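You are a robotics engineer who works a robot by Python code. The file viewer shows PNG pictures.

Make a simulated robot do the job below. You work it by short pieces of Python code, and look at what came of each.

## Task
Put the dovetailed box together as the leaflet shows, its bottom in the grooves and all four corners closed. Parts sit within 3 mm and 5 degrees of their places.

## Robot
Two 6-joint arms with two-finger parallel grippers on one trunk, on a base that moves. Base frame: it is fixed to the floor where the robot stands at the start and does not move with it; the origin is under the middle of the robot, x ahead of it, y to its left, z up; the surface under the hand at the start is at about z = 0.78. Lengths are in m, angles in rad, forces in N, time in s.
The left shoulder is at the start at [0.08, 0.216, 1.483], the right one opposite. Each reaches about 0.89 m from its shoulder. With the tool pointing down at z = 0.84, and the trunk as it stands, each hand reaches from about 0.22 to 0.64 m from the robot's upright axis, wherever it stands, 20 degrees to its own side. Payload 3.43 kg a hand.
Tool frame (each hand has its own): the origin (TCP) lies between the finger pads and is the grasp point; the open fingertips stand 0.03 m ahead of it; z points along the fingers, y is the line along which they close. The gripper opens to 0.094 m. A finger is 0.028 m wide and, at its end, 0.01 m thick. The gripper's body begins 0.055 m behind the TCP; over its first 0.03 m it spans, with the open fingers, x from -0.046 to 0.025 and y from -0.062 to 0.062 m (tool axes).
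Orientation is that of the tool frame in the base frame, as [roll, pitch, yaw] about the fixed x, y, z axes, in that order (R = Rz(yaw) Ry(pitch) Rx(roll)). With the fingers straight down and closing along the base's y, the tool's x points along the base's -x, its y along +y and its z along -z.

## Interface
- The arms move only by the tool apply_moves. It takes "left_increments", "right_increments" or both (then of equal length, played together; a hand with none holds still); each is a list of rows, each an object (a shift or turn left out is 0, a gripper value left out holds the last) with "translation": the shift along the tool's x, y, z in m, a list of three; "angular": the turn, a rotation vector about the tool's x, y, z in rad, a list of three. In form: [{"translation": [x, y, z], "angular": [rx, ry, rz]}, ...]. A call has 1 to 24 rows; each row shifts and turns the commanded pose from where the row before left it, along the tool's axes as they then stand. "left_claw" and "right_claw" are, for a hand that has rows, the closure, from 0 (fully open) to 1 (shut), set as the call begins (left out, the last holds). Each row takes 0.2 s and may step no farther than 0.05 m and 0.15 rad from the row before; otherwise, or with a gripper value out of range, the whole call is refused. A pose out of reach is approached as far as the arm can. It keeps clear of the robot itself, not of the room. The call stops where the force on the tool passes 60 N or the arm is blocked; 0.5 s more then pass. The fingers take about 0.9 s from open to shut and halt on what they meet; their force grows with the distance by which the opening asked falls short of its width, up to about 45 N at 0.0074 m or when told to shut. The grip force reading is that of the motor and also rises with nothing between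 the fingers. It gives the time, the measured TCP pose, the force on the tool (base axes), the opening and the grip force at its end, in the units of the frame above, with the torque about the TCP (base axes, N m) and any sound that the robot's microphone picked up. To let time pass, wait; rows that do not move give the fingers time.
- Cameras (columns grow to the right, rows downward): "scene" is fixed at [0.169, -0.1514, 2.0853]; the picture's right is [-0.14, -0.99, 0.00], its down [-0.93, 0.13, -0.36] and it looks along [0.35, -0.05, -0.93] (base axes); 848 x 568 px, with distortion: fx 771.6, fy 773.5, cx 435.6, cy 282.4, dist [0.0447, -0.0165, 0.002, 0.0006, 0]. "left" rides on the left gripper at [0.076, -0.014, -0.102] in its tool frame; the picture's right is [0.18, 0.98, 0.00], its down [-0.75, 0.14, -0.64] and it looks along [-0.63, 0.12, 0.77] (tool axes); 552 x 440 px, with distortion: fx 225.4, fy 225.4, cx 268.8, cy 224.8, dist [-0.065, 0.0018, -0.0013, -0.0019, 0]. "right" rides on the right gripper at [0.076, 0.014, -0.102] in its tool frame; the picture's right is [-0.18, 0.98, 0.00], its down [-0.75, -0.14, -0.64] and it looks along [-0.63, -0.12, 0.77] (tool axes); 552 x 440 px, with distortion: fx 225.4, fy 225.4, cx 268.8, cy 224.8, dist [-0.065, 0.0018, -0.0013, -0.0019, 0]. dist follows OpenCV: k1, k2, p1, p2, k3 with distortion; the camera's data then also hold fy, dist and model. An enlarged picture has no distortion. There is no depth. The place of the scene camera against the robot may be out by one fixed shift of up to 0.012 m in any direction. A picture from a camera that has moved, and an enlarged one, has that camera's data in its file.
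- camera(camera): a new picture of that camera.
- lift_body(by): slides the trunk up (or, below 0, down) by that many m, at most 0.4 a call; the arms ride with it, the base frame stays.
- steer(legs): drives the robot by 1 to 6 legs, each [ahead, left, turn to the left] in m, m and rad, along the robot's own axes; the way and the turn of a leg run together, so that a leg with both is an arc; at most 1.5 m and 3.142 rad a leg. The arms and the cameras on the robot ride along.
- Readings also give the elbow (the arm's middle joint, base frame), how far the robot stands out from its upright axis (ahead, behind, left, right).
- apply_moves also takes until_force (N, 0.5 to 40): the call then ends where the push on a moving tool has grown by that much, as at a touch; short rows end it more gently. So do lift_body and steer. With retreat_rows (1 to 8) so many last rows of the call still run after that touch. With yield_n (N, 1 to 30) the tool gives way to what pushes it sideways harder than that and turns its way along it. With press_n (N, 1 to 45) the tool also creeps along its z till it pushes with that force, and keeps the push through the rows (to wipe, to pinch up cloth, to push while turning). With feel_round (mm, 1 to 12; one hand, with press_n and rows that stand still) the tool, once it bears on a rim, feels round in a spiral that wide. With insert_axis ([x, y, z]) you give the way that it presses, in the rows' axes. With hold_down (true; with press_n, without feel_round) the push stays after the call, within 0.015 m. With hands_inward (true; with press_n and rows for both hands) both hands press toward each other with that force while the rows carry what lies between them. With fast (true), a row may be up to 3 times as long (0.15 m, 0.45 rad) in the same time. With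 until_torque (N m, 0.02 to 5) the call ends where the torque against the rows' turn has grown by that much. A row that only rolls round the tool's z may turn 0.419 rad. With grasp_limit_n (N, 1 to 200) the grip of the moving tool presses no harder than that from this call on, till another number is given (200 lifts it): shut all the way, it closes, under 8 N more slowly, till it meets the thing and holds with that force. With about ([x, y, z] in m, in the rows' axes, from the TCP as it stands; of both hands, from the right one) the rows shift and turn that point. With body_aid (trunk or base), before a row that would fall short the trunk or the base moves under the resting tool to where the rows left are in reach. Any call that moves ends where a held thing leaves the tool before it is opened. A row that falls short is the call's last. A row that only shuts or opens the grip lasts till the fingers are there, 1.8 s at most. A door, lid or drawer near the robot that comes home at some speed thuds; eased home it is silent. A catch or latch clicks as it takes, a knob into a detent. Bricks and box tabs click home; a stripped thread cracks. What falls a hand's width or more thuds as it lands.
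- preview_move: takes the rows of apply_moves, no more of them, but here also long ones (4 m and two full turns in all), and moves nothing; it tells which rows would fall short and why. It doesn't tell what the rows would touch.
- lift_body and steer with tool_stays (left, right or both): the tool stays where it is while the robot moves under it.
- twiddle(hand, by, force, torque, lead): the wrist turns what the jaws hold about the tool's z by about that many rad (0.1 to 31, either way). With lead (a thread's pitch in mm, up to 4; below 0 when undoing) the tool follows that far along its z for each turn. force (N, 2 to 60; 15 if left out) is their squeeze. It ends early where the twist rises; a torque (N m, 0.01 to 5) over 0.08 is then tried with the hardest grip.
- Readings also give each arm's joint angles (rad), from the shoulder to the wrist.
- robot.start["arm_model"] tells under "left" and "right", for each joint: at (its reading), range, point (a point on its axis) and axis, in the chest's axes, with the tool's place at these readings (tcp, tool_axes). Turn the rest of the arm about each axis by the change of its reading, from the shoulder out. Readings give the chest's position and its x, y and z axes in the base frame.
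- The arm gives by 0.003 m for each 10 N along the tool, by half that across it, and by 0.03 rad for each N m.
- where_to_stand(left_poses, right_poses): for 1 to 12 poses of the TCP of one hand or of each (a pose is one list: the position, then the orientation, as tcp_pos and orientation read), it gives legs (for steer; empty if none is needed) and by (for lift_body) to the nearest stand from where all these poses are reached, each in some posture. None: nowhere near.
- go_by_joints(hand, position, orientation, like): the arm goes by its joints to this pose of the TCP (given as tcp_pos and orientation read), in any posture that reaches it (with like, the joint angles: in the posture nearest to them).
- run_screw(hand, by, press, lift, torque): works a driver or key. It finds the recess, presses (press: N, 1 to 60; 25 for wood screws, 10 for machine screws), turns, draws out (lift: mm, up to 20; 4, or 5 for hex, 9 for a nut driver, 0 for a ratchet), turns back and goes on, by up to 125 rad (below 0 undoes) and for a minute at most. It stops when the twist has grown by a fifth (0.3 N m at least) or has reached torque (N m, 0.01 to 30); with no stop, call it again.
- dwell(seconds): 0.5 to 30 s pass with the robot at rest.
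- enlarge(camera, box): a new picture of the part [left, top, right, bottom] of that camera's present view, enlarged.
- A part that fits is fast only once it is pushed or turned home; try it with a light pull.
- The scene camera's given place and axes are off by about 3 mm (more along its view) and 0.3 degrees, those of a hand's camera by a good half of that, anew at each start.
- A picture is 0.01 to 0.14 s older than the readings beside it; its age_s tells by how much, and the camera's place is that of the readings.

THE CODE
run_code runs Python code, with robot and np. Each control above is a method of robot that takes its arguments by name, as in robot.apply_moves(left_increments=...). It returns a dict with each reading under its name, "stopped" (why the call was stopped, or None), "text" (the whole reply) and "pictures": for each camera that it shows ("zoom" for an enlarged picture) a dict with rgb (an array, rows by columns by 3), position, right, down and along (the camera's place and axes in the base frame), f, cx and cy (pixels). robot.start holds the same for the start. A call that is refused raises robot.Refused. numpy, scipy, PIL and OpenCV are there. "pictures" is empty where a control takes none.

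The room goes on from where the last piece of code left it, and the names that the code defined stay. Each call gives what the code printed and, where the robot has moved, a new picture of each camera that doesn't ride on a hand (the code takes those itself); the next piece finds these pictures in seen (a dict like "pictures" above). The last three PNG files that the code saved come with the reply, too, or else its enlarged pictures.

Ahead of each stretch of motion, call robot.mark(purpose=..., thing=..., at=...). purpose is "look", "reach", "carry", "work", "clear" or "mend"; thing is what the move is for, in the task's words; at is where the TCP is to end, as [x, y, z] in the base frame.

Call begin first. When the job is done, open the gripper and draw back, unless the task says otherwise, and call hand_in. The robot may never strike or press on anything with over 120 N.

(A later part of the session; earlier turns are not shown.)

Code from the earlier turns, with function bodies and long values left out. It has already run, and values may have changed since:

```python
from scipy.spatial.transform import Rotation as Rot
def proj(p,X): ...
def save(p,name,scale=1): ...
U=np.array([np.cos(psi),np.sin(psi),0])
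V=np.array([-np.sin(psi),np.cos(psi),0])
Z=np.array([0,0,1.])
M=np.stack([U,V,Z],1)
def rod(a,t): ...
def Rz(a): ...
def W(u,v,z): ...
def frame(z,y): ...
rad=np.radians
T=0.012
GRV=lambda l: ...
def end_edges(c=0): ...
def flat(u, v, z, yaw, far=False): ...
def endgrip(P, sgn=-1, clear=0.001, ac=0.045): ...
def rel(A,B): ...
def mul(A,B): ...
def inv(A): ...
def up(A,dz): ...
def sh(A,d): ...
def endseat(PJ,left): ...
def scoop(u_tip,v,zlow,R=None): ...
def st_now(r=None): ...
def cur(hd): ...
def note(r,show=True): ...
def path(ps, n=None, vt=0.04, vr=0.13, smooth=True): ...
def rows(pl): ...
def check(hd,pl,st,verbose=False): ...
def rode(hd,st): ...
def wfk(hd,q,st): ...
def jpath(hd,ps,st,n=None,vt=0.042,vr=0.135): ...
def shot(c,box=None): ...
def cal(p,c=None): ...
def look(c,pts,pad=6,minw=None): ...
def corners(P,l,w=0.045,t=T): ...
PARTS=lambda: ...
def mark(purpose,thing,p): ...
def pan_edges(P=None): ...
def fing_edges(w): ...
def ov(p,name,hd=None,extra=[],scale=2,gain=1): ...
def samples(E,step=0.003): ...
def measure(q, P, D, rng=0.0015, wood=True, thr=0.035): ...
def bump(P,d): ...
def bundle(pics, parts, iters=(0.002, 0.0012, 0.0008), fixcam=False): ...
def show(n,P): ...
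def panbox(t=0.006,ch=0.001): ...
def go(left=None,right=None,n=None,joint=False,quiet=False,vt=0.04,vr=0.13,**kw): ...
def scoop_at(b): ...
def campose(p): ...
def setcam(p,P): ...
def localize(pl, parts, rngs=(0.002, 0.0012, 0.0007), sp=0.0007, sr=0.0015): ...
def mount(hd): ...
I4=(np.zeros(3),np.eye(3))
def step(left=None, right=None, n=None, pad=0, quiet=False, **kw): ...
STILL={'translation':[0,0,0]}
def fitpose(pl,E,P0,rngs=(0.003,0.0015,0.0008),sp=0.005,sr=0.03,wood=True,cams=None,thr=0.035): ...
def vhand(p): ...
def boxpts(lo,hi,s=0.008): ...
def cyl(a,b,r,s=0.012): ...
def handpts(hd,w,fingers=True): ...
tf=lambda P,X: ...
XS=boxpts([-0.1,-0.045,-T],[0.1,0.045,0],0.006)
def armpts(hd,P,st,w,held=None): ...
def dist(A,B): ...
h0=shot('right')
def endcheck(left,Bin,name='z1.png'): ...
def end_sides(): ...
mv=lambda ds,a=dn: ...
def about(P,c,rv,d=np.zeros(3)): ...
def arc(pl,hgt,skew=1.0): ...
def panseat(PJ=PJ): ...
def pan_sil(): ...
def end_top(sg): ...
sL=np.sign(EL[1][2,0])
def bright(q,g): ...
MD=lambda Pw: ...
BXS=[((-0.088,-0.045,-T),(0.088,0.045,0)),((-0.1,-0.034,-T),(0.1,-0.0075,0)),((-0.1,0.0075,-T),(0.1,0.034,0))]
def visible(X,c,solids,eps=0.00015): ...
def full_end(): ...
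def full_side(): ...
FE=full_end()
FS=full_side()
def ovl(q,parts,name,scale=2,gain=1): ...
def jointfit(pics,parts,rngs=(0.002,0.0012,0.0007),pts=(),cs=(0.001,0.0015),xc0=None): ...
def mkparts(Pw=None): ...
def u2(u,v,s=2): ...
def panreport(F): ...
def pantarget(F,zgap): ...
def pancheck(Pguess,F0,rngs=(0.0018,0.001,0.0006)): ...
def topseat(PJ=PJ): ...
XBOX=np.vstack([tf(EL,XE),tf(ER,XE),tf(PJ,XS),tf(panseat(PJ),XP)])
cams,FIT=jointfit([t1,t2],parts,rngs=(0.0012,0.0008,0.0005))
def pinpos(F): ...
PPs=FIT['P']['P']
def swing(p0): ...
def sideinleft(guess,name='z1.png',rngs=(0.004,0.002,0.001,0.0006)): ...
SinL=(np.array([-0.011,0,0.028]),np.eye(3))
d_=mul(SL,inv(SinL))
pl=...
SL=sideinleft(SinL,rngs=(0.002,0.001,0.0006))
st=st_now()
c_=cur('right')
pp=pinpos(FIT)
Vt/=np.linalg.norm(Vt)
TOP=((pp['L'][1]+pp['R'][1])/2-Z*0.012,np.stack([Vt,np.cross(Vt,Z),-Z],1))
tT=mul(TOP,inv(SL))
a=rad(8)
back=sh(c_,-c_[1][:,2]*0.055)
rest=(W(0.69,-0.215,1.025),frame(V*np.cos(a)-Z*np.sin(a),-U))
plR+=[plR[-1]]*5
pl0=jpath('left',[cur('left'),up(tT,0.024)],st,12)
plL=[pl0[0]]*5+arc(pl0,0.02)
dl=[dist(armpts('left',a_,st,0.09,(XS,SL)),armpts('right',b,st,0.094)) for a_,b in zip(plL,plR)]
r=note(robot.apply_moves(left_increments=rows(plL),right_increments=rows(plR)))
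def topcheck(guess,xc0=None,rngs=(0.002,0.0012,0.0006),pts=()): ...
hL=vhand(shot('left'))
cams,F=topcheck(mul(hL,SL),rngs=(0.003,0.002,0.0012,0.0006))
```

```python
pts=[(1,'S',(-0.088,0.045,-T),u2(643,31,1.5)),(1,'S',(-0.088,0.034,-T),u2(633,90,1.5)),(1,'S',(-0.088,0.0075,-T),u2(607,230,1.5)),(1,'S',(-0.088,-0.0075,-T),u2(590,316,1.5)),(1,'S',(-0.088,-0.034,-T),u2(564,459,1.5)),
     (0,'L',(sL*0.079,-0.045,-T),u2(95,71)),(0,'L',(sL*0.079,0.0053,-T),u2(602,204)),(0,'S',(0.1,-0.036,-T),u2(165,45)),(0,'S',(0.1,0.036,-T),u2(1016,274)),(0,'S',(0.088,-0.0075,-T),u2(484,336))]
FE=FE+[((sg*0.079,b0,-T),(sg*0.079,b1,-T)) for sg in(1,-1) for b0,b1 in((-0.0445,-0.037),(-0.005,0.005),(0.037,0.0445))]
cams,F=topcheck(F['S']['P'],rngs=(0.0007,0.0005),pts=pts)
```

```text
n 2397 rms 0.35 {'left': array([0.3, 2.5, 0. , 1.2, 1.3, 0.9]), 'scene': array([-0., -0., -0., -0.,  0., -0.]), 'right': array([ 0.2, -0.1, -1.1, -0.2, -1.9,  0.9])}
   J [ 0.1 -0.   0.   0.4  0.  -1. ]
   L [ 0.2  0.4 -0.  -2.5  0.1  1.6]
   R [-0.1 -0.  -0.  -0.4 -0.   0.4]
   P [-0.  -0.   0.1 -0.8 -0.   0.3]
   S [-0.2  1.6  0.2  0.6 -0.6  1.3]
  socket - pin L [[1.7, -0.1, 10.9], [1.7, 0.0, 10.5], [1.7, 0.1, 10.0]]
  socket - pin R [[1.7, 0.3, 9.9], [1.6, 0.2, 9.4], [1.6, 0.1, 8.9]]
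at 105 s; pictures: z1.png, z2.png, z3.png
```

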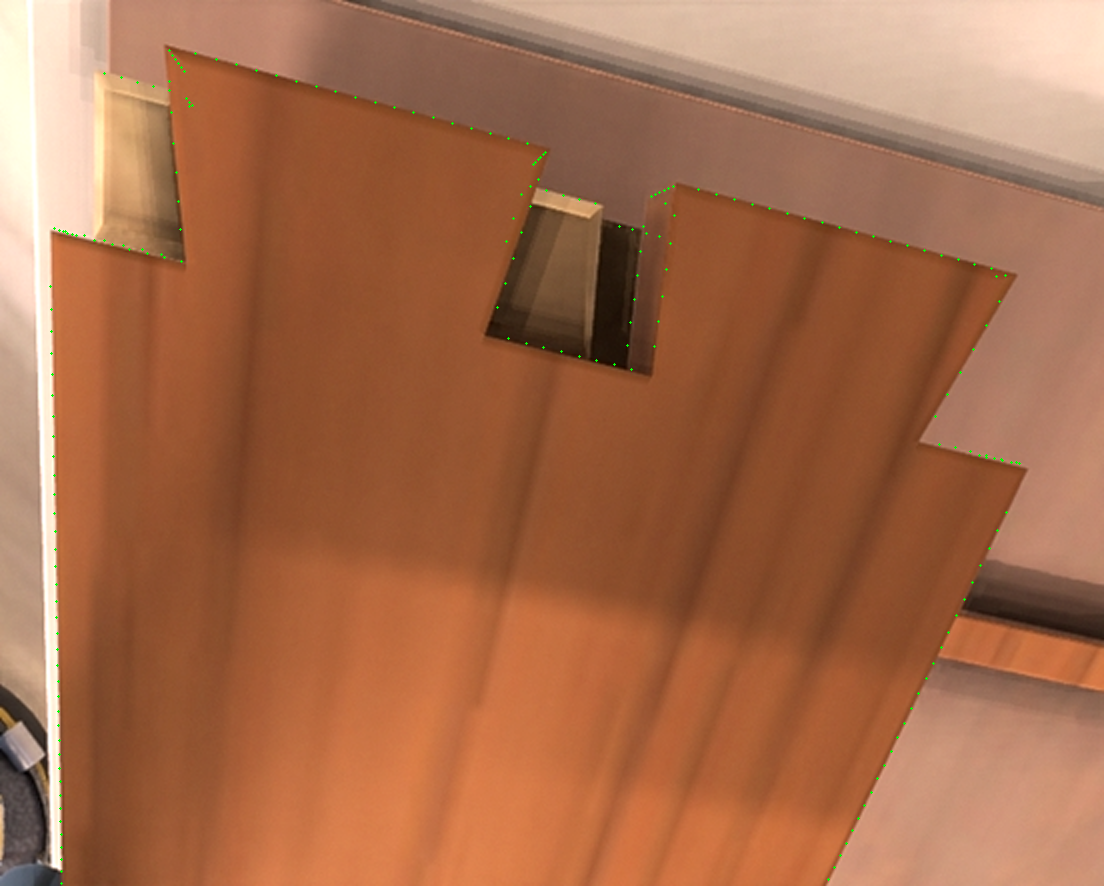

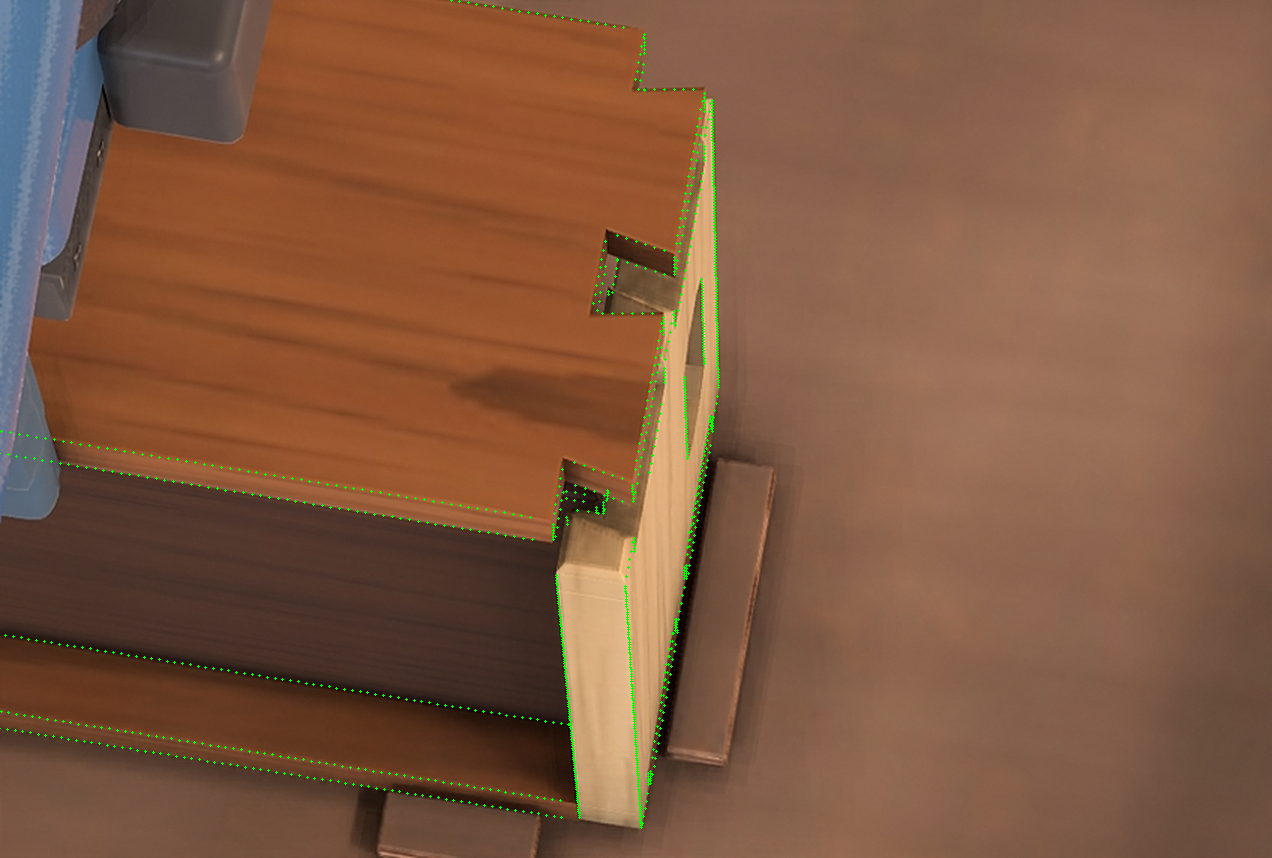

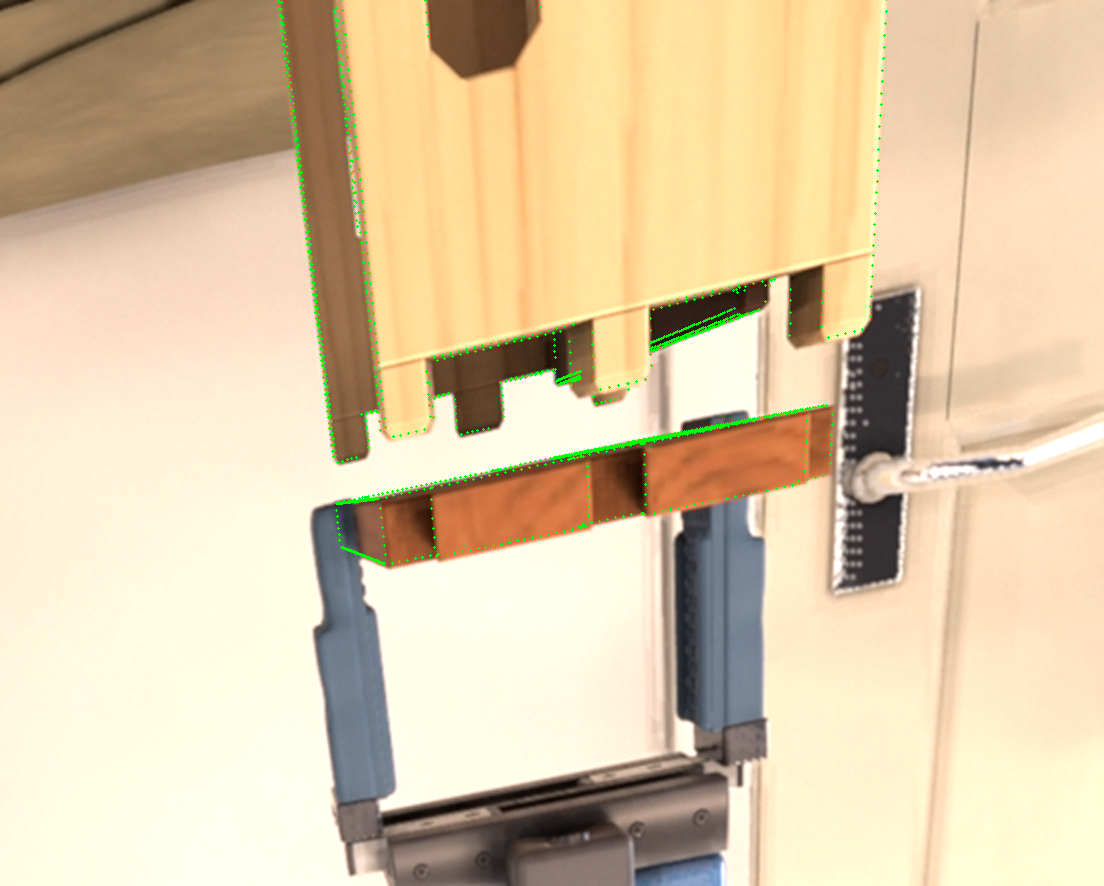

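```python
def toptarget(F):
    pp=pinpos(F);Vt=(pp['L']-pp['R']).mean(0);Vt[2]=0;Vt/=np.linalg.norm(Vt)
    return (pp['L'][1]+pp['R'][1])/2-Z*0.012,np.stack([Vt,np.cross(Vt,Z),-Z],1)
EL=F['L']['P'];ER=F['R']['P'];TOP=toptarget(F)
hL=mul(campose(cams[0]),inv(mount('left')));SL=rel(hL,F['S']['P']);print(SL[0])
r=step(left=rel(hL,mul(up(TOP,0.0145),inv(SL))),n=3)
xc0=np.r_[0.3,2.0,0,1,1,0.5,np.zeros(6),0.2,-0.1,-1.1,-0.2,-1.9,0.9]/1000
cams,F=topcheck(up(TOP,0.0145),xc0=xc0,rngs=(0.002,0.0012,0.0006))
```

```text
[-0.01   -0.0003  0.0276]
t 105.6 stopped None chest z 1.371
  left uvz [0.6048 0.0978 0.9879] F [0.1 0.9 0.3] M [ 0.    0.   -0.01] w 0.0892 g 45.2 q [-0.61  0.9   0.    0.86  0.   -1.74 -1.6 ]
  right uvz [ 0.6906 -0.2154  1.0254] F [-0.2 -0.3  0.7] M [-0.04 -0.   -0.02] w 0.0941 g 0.0 q [ 0.96  0.36  0.    1.35  1.47 -1.91 -1.46]
   left joints allow a turn about the tool's z of [1.396, -4.538]
 n 2414 rms 0.32 {'left': array([-0.8,  2.1, -0. ,  0.7,  0.3,  2.7]), 'scene': array([-0.,  0., -0.,  0.,  0.,  0.]), 'right': array([ 0.2, -0.7, -1.2, -0.1, -0.4,  0.4])}
   J [ 0.1 -0.   0.   0.4  0.  -0.9]
   L [ 0.2 -0.2 -0.   2.   0.2 -0.7]
   R [ 0.   0.  -0.   0.   0.1  0.1]
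   P [-0.   0.   0.1 -0.4 -0.   0.1]
   S [-1.  -1.   0.1 -4.2 -3.1 -0. ]
  socket - pin L [[-1.2, -0.7, 2.2], [-1.2, -0.6, 2.3], [-1.2, -0.5, 2.5]]
  socket - pin R [[-1.0, -0.8, 2.8], [-1.0, -0.9, 3.0], [-1.0, -1.1, 3.1]]
at 106 s; pictures: scene, z1.png, z2.png, z3.png
```

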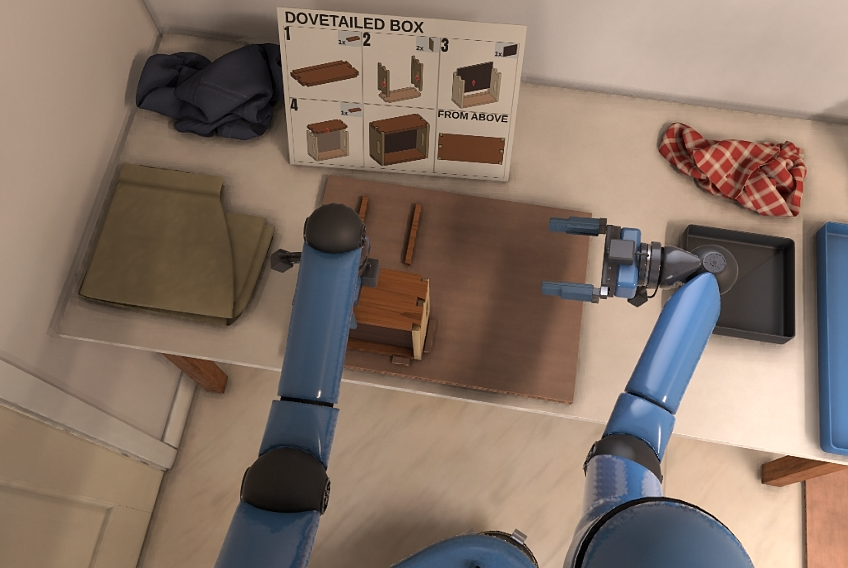

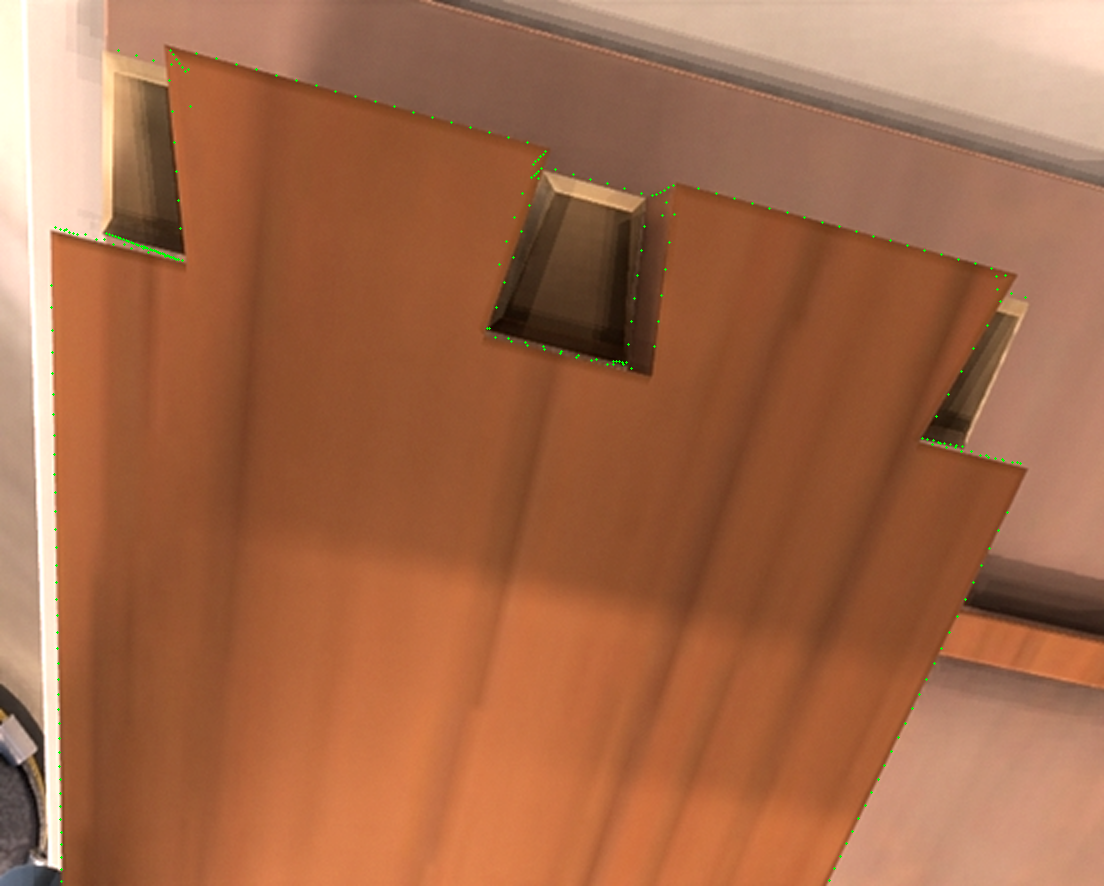

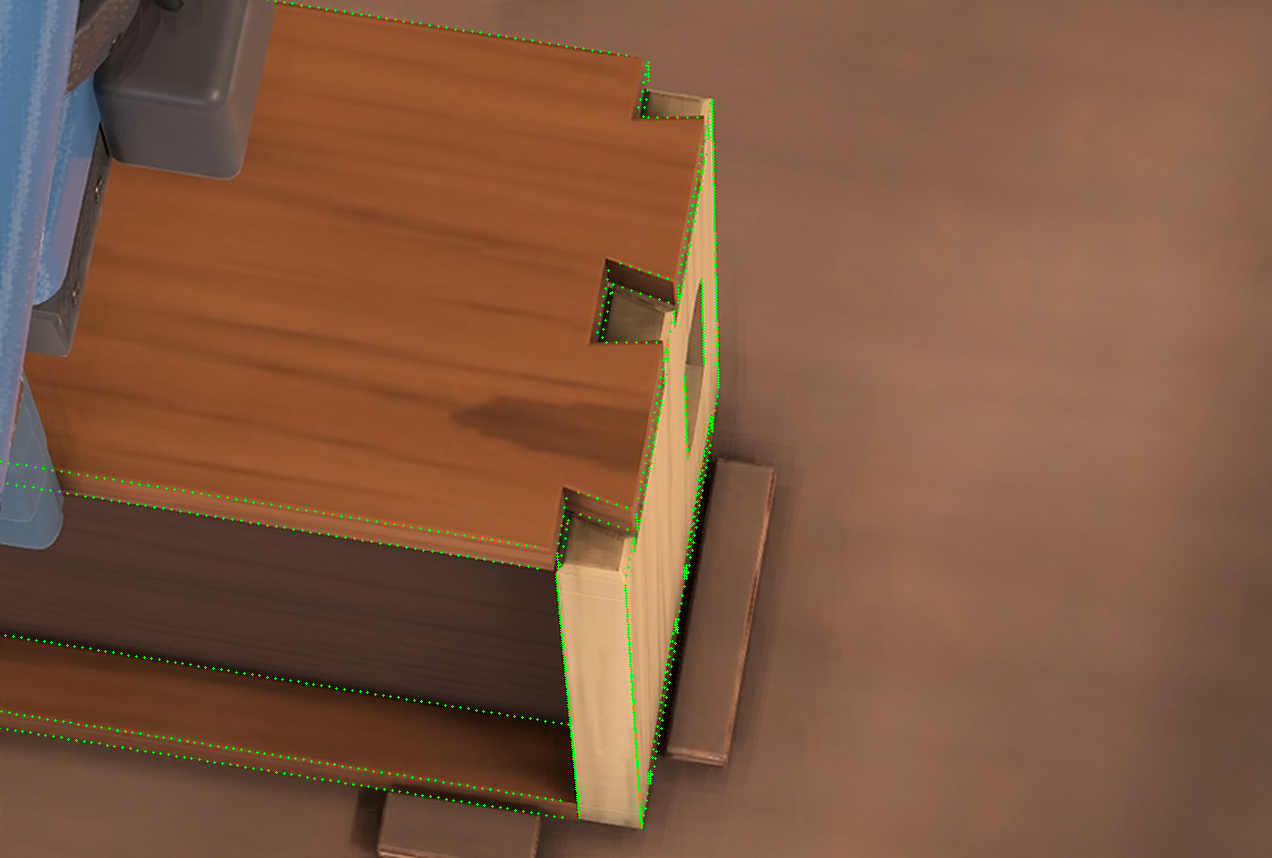

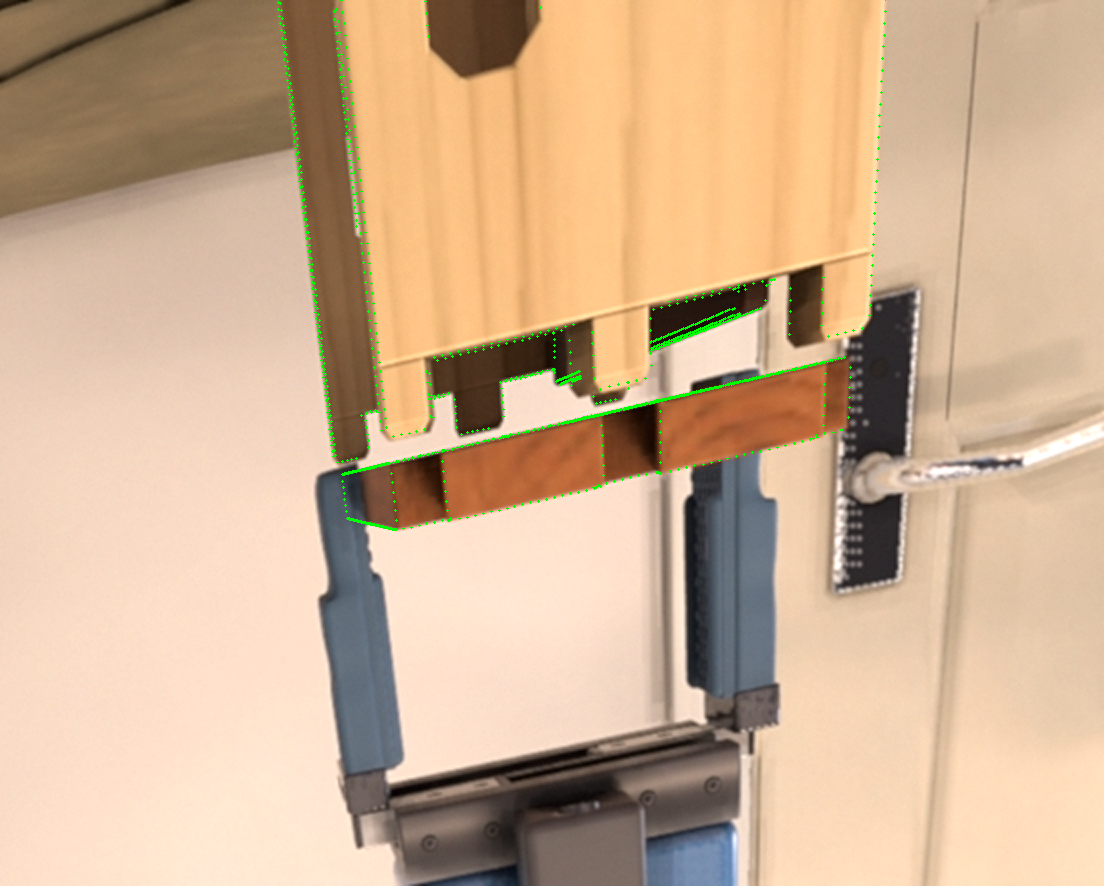

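```python
hL=mul(campose(cams[0]),inv(mount('left')))
p1=about(hL,F['S']['P'][0],U*0.002+V*0.002,U*0.0009+V*0.0004-Z*0.0007)
pl=[hL,p1]+[up(p1,-z) for z in(0.002,0.004,0.007,0.010,0.013,0.016,0.019,0.021)]
mark('work','last side board',mul(TOP,inv(SL))[0])
r=note(robot.apply_moves(left_increments=rows(pl),until_force=8))
save(bright(shot('left',[190,0,410,150]),1.4),'z1.png',2);save(shot('scene',[350,268,491,363]),'z2.png',1.5);save(bright(shot('right',[240,20,400,150]),1.3),'z3.png',2)
```

```text
t 108.1 stopped stopped in row 9 (left hand): the force on the tool changed by as much as was asked; the commanded pose now lies on the row's line, as far along as the tool got chest z 1.3708
  left uvz [0.606  0.0977 0.9739] F [-3.  -0.1  2.6] M [-0.02  0.13 -0.02] w 0.0892 g 44.1 q [-0.61  0.92  0.    0.77 -0.   -1.68 -1.6 ]
  right uvz [ 0.6886 -0.2162  1.0253] F [ 0.2 -0.  -0.3] M [-0.02 -0.01  0.  ] w 0.0941 g 0.0 q [ 0.96  0.36  0.    1.35  1.47 -1.91 -1.46]
   left joints allow a turn about the tool's z of [1.396, -4.538]
   stopped in row 9 (left hand) the force on the tool changed by as much as was asked; the commanded pose now lies on the row's line, as far along as the tool got
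at 108 s; pictures: scene, z1.png, z2.png, z3.png
```

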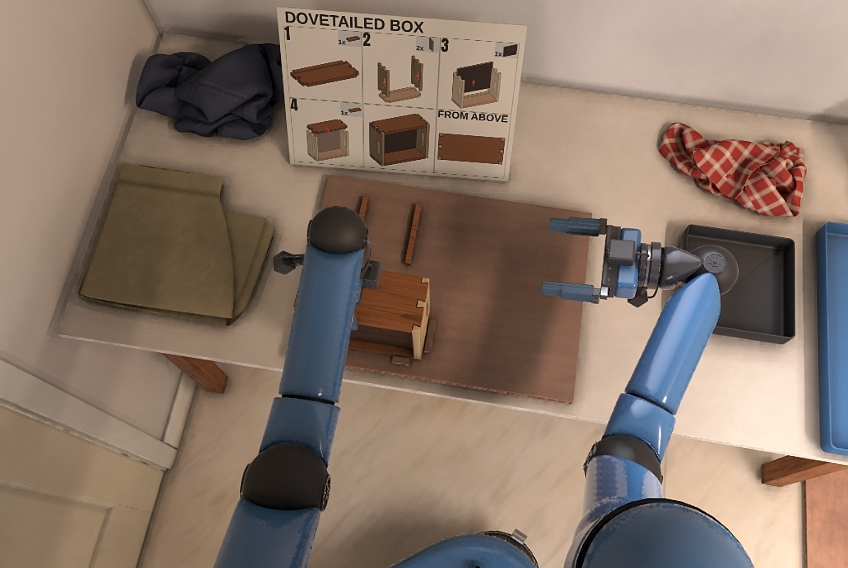

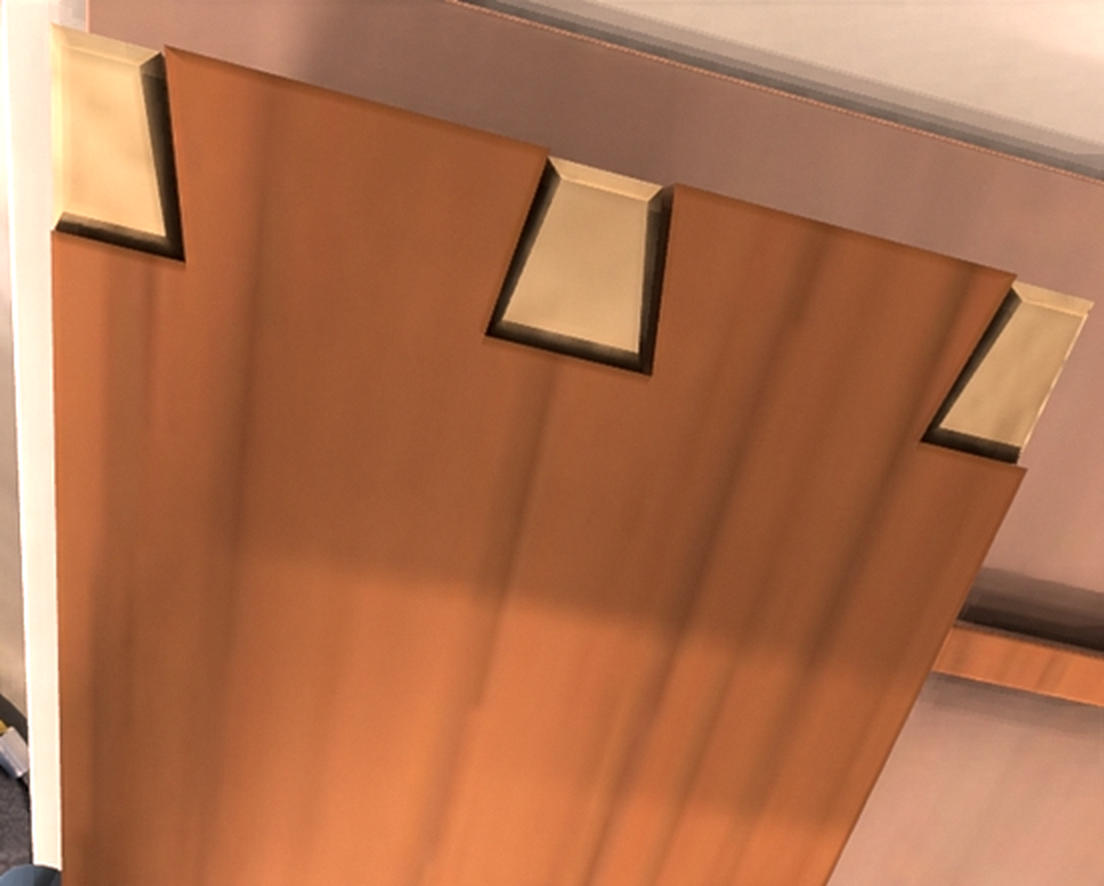

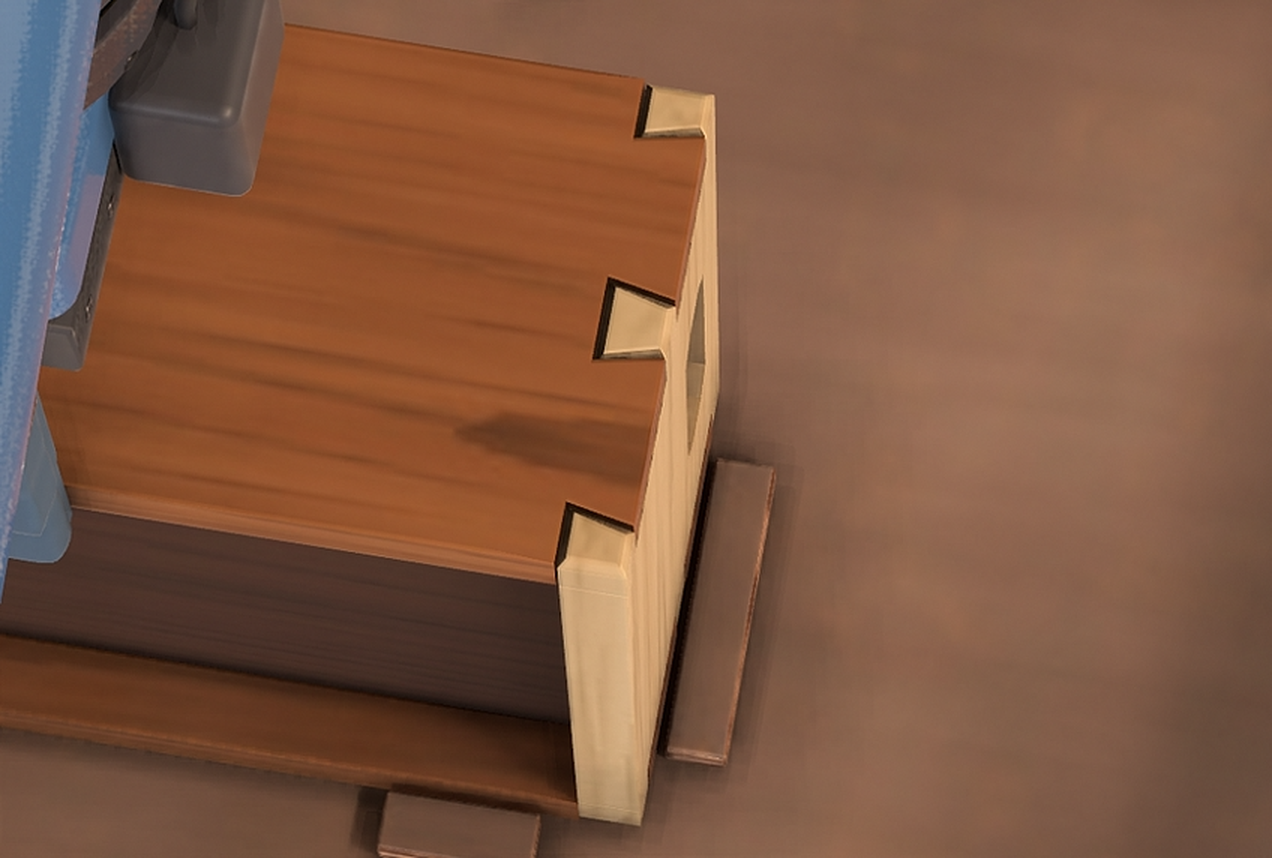

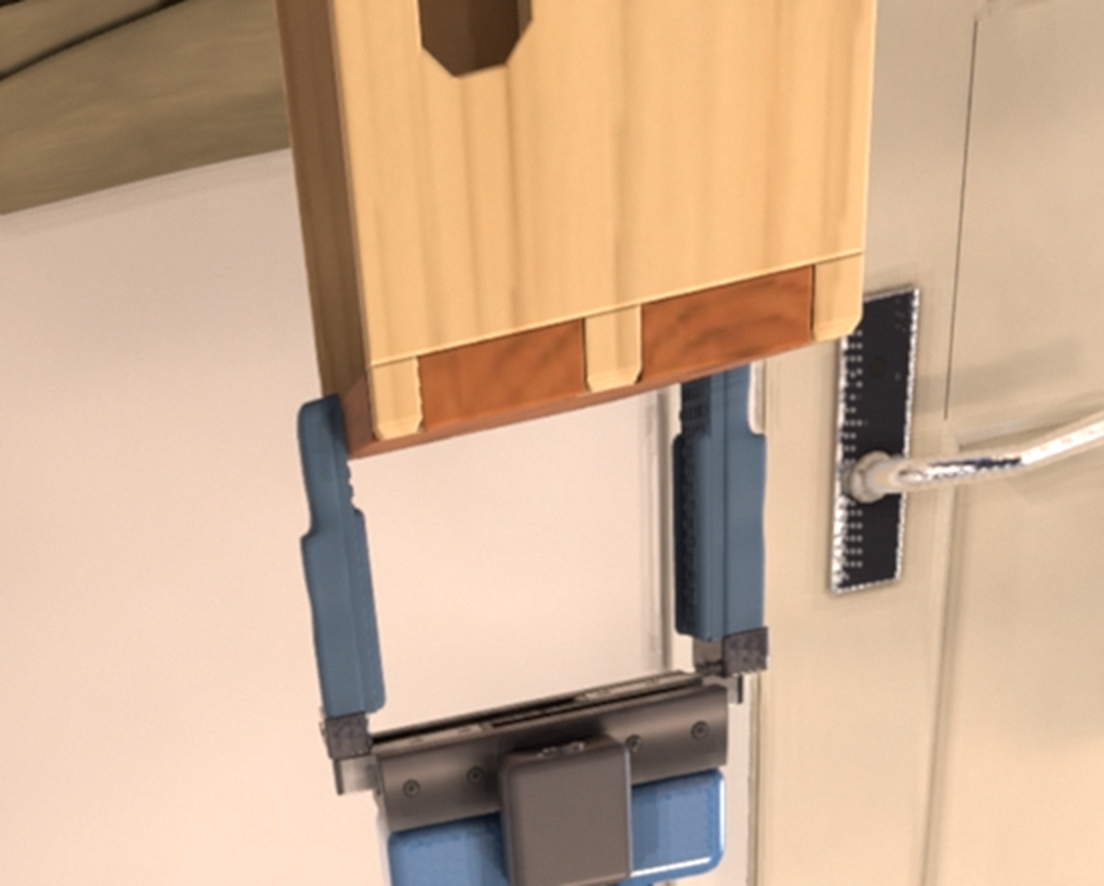

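```python
c_=cur('left')
pl=[c_]+[sh(c_,-U*du_-Z*z_) for du_,z_ in((0.0015,0.001),(0.002,0.003),(0.0025,0.006),(0.003,0.009),(0.0033,0.012))]
r=note(robot.apply_moves(left_increments=rows(pl),until_force=16))
save(bright(shot('left',[190,0,410,150]),1.4),'z1.png',2);save(shot('scene',[350,268,491,363]),'z2.png',1.5);save(bright(shot('right',[220,0,400,150]),1.3),'z3.png',2)
```

```text
t 109.7 stopped stopped in row 5 (left hand): the force on the tool changed by as much as was asked; the commanded pose now lies on the row's line, as far along as the tool got chest z 1.3714
  left uvz [0.6043 0.0971 0.9739] F [ 0.9 -0.1  1.3] M [0.01 0.09 0.04] w 0.0892 g 44.6 q [-0.61  0.9   0.    0.8  -0.   -1.69 -1.6 ]
  right uvz [ 0.69   -0.2154  1.0239] F [ 0.8 -0.1 -0.4] M [ 0.02 -0.02 -0.01] w 0.0941 g 0.1 q [ 0.96  0.36  0.    1.35  1.47 -1.91 -1.46]
   left joints allow a turn about the tool's z of [1.396, -4.538]
   stopped in row 5 (left hand) the force on the tool changed by as much as was asked; the commanded pose now lies on the row's line, as far along as the tool got
at 110 s; pictures: scene, z1.png, z2.png, z3.png
```

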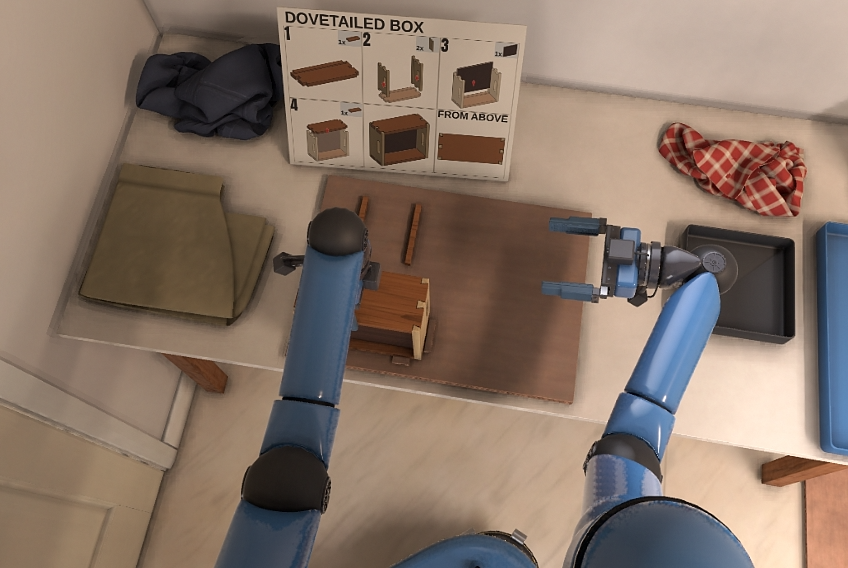

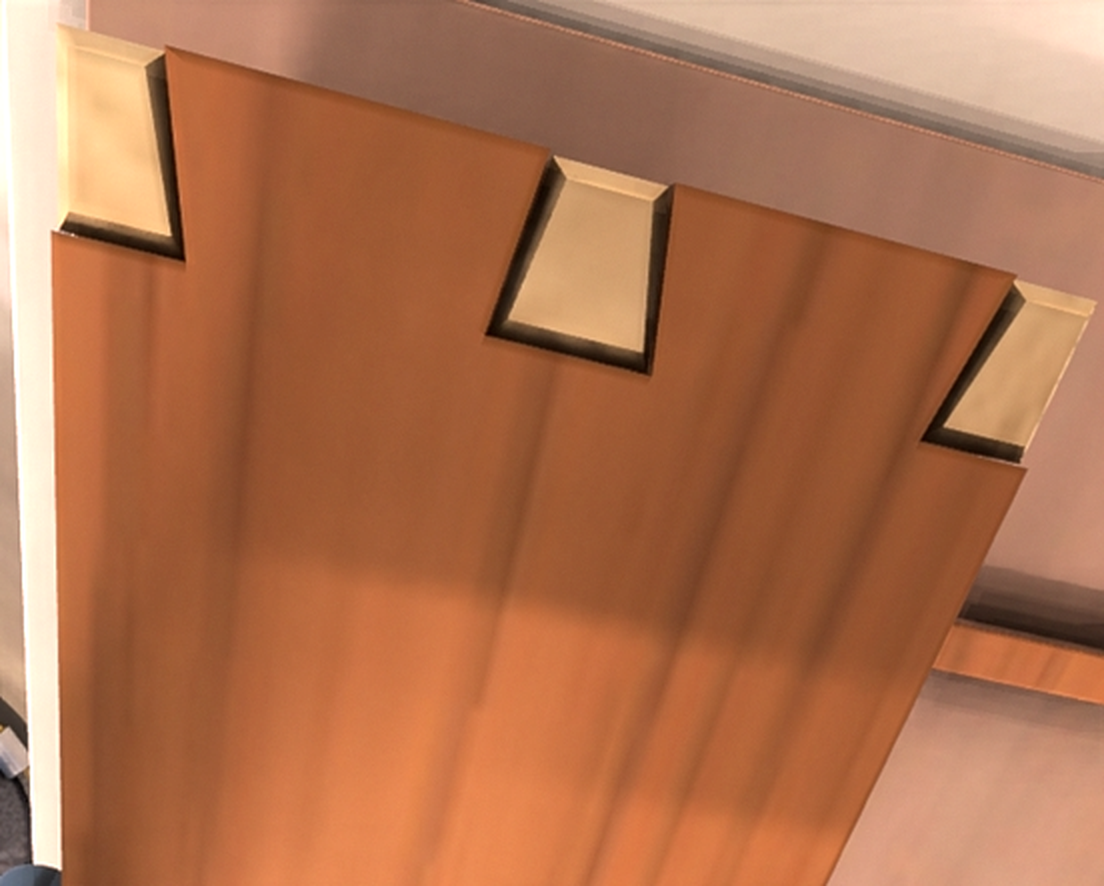

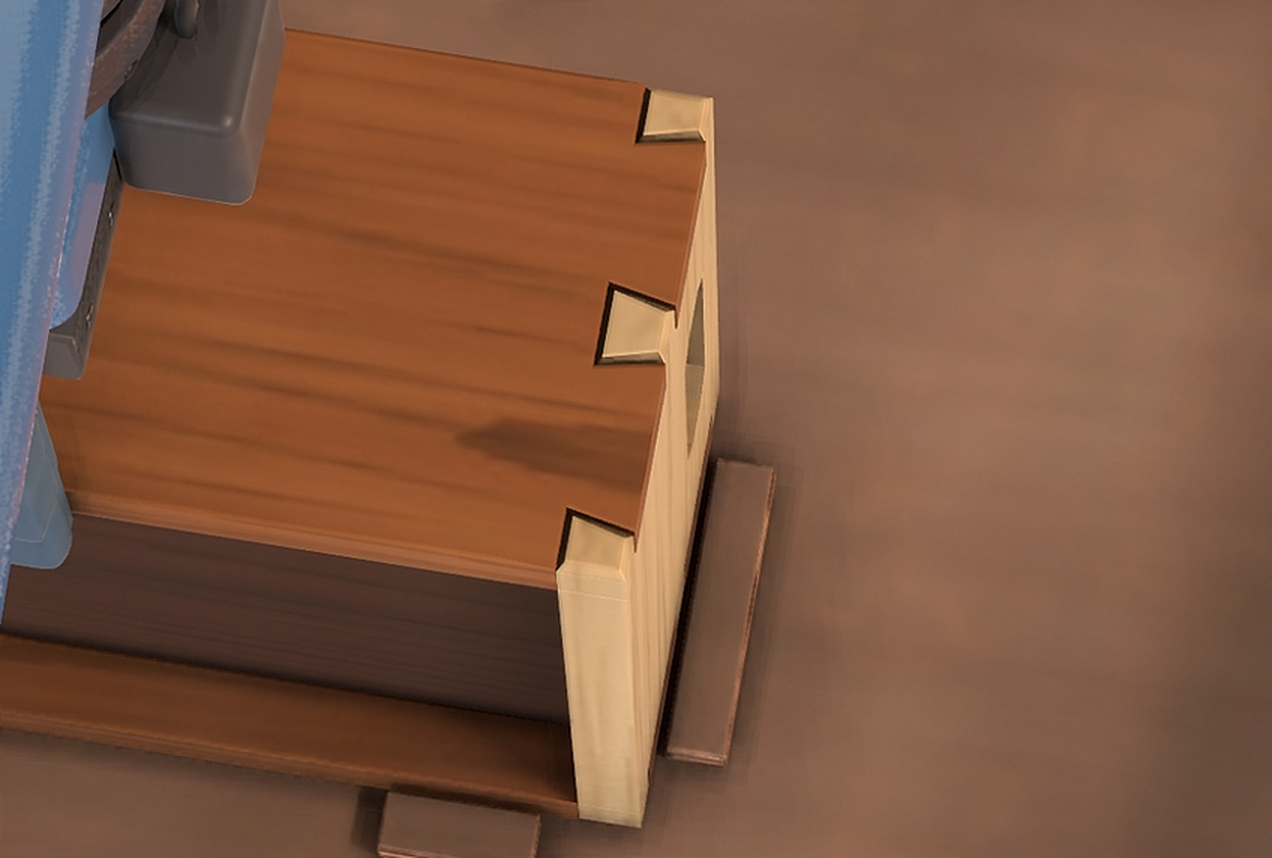

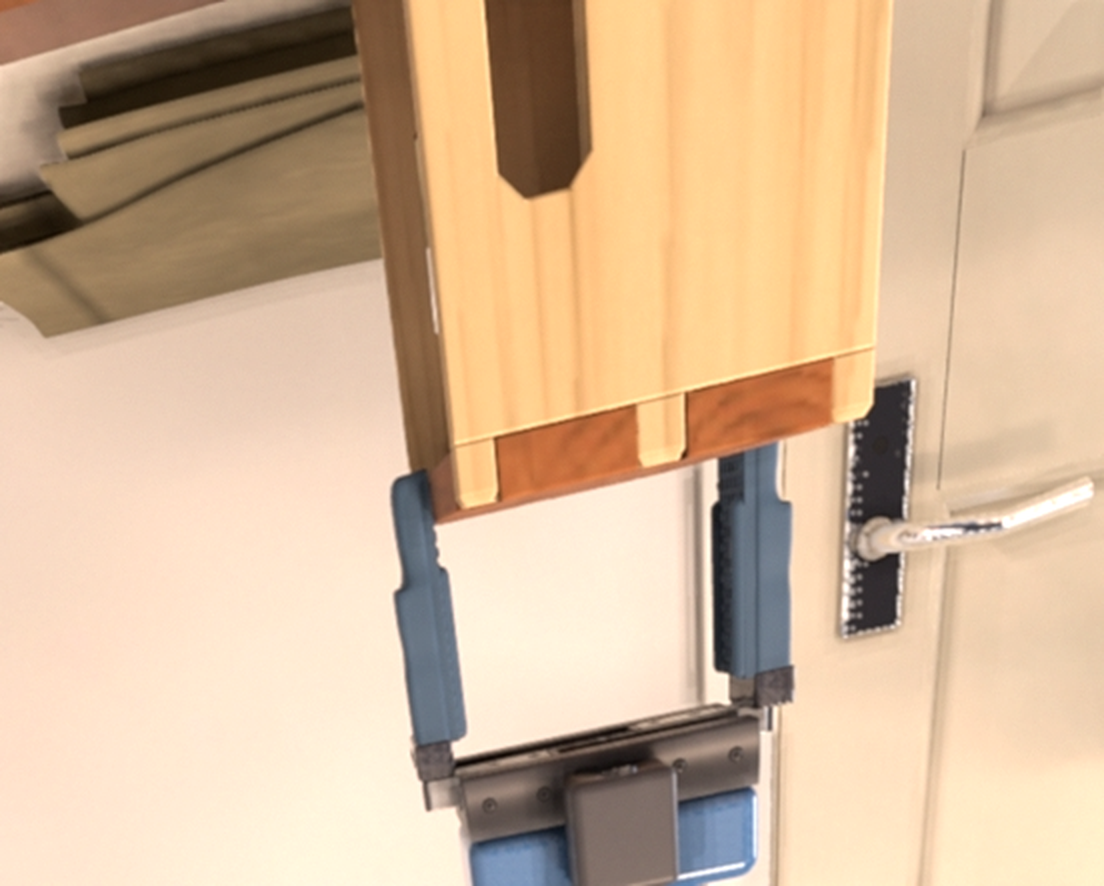

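```python
c_=cur('left');away=(W(0.56,0.27,1.07),rod(V,-rad(25))@c_[1])
mark('clear','dovetailed box',away[0])
r=note(robot.apply_moves(left_increments=[STILL],left_claw=0))
SL2=sideinleft(SL,rngs=(0.002,0.001,0.0006))
st=st_now();pl=path([c_,up(c_,0.03)],3);pl+=jpath('left',[pl[-1],away],st,8)[1:];check('left',pl,st)
XALL=np.vstack([XBOX,tf(TOP,XS)]);print(np.round([dist(XALL,armpts('left',a_,st,0.094)) for a_ in pl],3))
```

```text
t 110.5 stopped None chest z 1.3716
  left uvz [0.603  0.0968 0.9735] F [ 0.3  0.6 -0.5] M [-0.03 -0.01  0.  ] w 0.0941 g 0.1 q [-0.61  0.89  0.    0.82 -0.   -1.7  -1.6 ]
  right uvz [ 0.6896 -0.2156  1.0242] F [ 0.6 -0.6 -0.8] M [0.04 0.01 0.04] w 0.0941 g 0.0 q [ 0.96  0.36  0.    1.35  1.47 -1.91 -1.46]
   left_mean force [0.66, -0.12, 0.6]
   right_mean force [0.06, -0.11, -0.13]
   left joints allow a turn about the tool's z of [1.396, -4.538]
  fitpose [-0.9  1.7 -0.2 -1.2 -1.3  1. ] 207 0.13
[-0.0103  0.0016  0.0274] [ 0.0134 -0.0012 -0.0023]
left n 11 min margins [1.25 1.26 0.79 2.71 0.23 1.12] maxstep 0.1 end [-0.27  0.64  1.53  0.15 -1.75 -1.88]
[0.001 0.001 0.007 0.016 0.018 0.022 0.028 0.035 0.045 0.064 0.087 0.099]
at 111 s; pictures: scene, z1.png
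```

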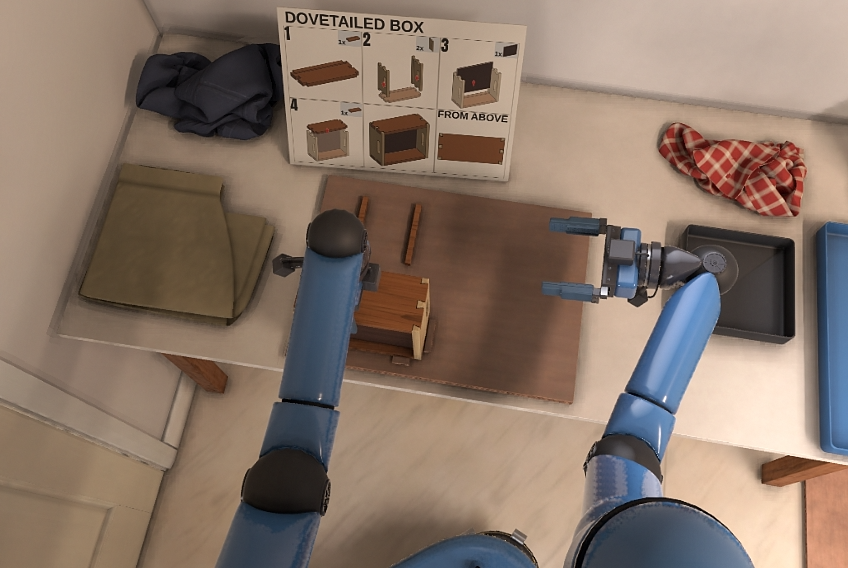

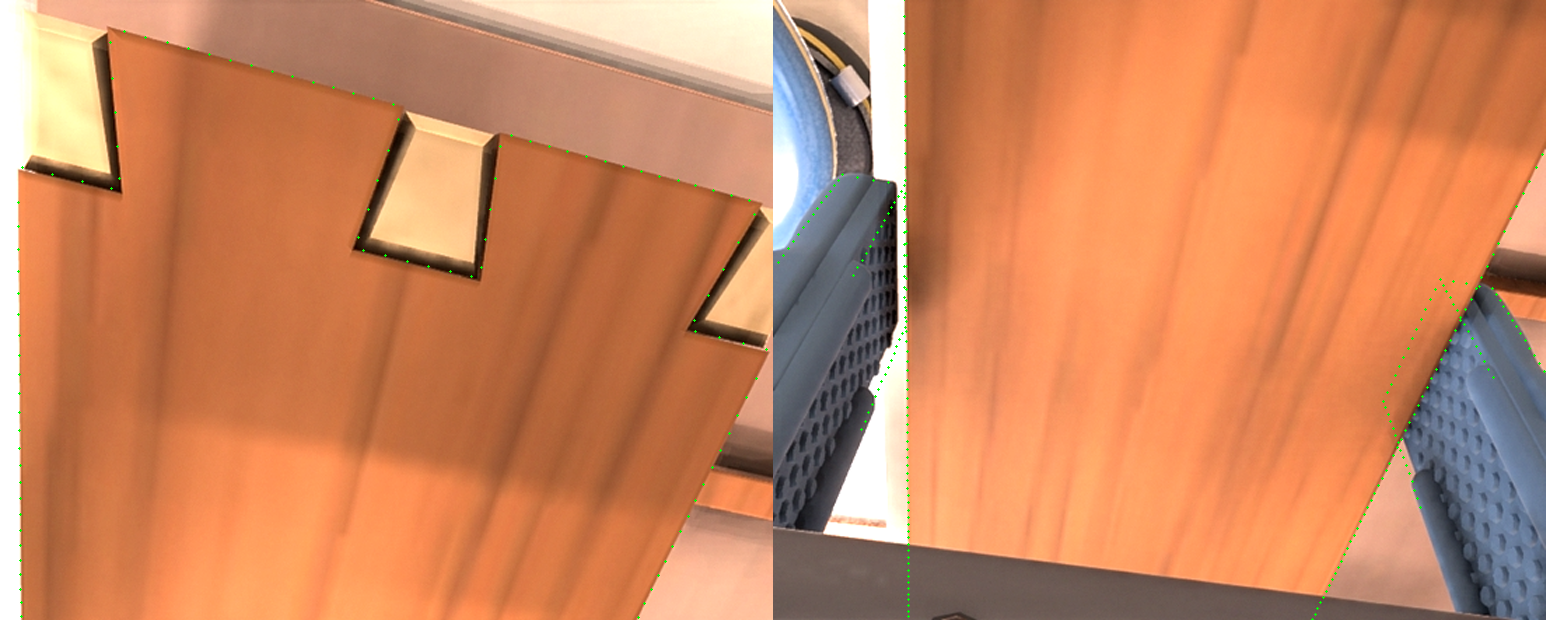

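```python
c_=cur('left');c1_=sh(c_,U*0.0016)
pl=[c_,up(c1_,0.001),up(c1_,0.009),up(c1_,0.021),up(c1_,0.033)];pl+=jpath('left',[pl[-1],away],st,8)[1:]
r=note(robot.apply_moves(left_increments=rows(pl)))
y1=shot('scene',[280,255,421,360]);y2=shot('scene',[320,265,461,370]);y3=shot('right',[220,0,400,150]);y4=shot('left')
parts=mkparts(PPs);parts['S']=dict(E=FS,bx=BXS,P=TOP,sig=[1e-3,1e-3,1e-3,0.005,0.005,0.005])
cams,F=jointfit([y1,y2,y3],parts,rngs=(0.0012,0.0008,0.0005),cs=(0.0015,0.002))
Jp=F['J']['P']
for n,ideal in(('L',endseat(Jp,True)),('R',endseat(Jp,False)),('P',panseat(Jp)),('S',topseat(Jp))):
    P=F[n]['P'];print(n,'mm',np.round(1000*(P[0]-ideal[0])@M,1),'deg',np.round(np.degrees(Rot.from_matrix(P[1]@ideal[1].T).magnitude()),2))
save(shot('scene',[275,250,455,375]),'z1.png',1.5);ovl(cams[0],F,'z2.png',1.5);save(y4,'z3.png',2)
```

```text
t 113.5 stopped None chest z 1.3716
  left uvz [0.5611 0.2698 1.0699] F [0.7 0.1 0.5] M [-0.01  0.01 -0.01] w 0.0941 g 0.1 q [-0.27  0.64  0.    1.53  0.16 -1.75 -1.88]
  right uvz [ 0.69   -0.2156  1.0239] F [-0.6 -0.2  0.2] M [ 0.    0.03 -0.01] w 0.0941 g 0.0 q [ 0.96  0.36  0.    1.35  1.47 -1.91 -1.46]
   left joints allow a turn about the tool's z of [1.047, -4.887]
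 n 3466 rms 0.31 {'scene': array([ 0.,  0.,  0.,  0., -0.,  0.]), 'right': array([-0.1, -0. , -0.3, -0.2,  1.3, -0.6])}
   J [ 0.1 -0.1 -0.   0.   0.   1.1]
   L [ 0.  -0.4 -0.   2.9 -0.1  5.5]
   R [-0.1 -0.  -0.   0.7  0.1 -1.5]
   P [-0. -0.  0.  0.  0. -0.]
   S [ 0.2 -0.3 -0.2 -2.2  0.1 -0.1]
L mm [ 0.4  0.1 -0.1] deg 0.26
R mm [-0.5  0.7 -0. ] deg 0.34
P mm [ 0.3  0.6 -0.6] deg 0.28
S mm [ 0.2  0.9 -0.3] deg 0.33
at 114 s; pictures: scene, z1.png, z2.png, z3.png
```

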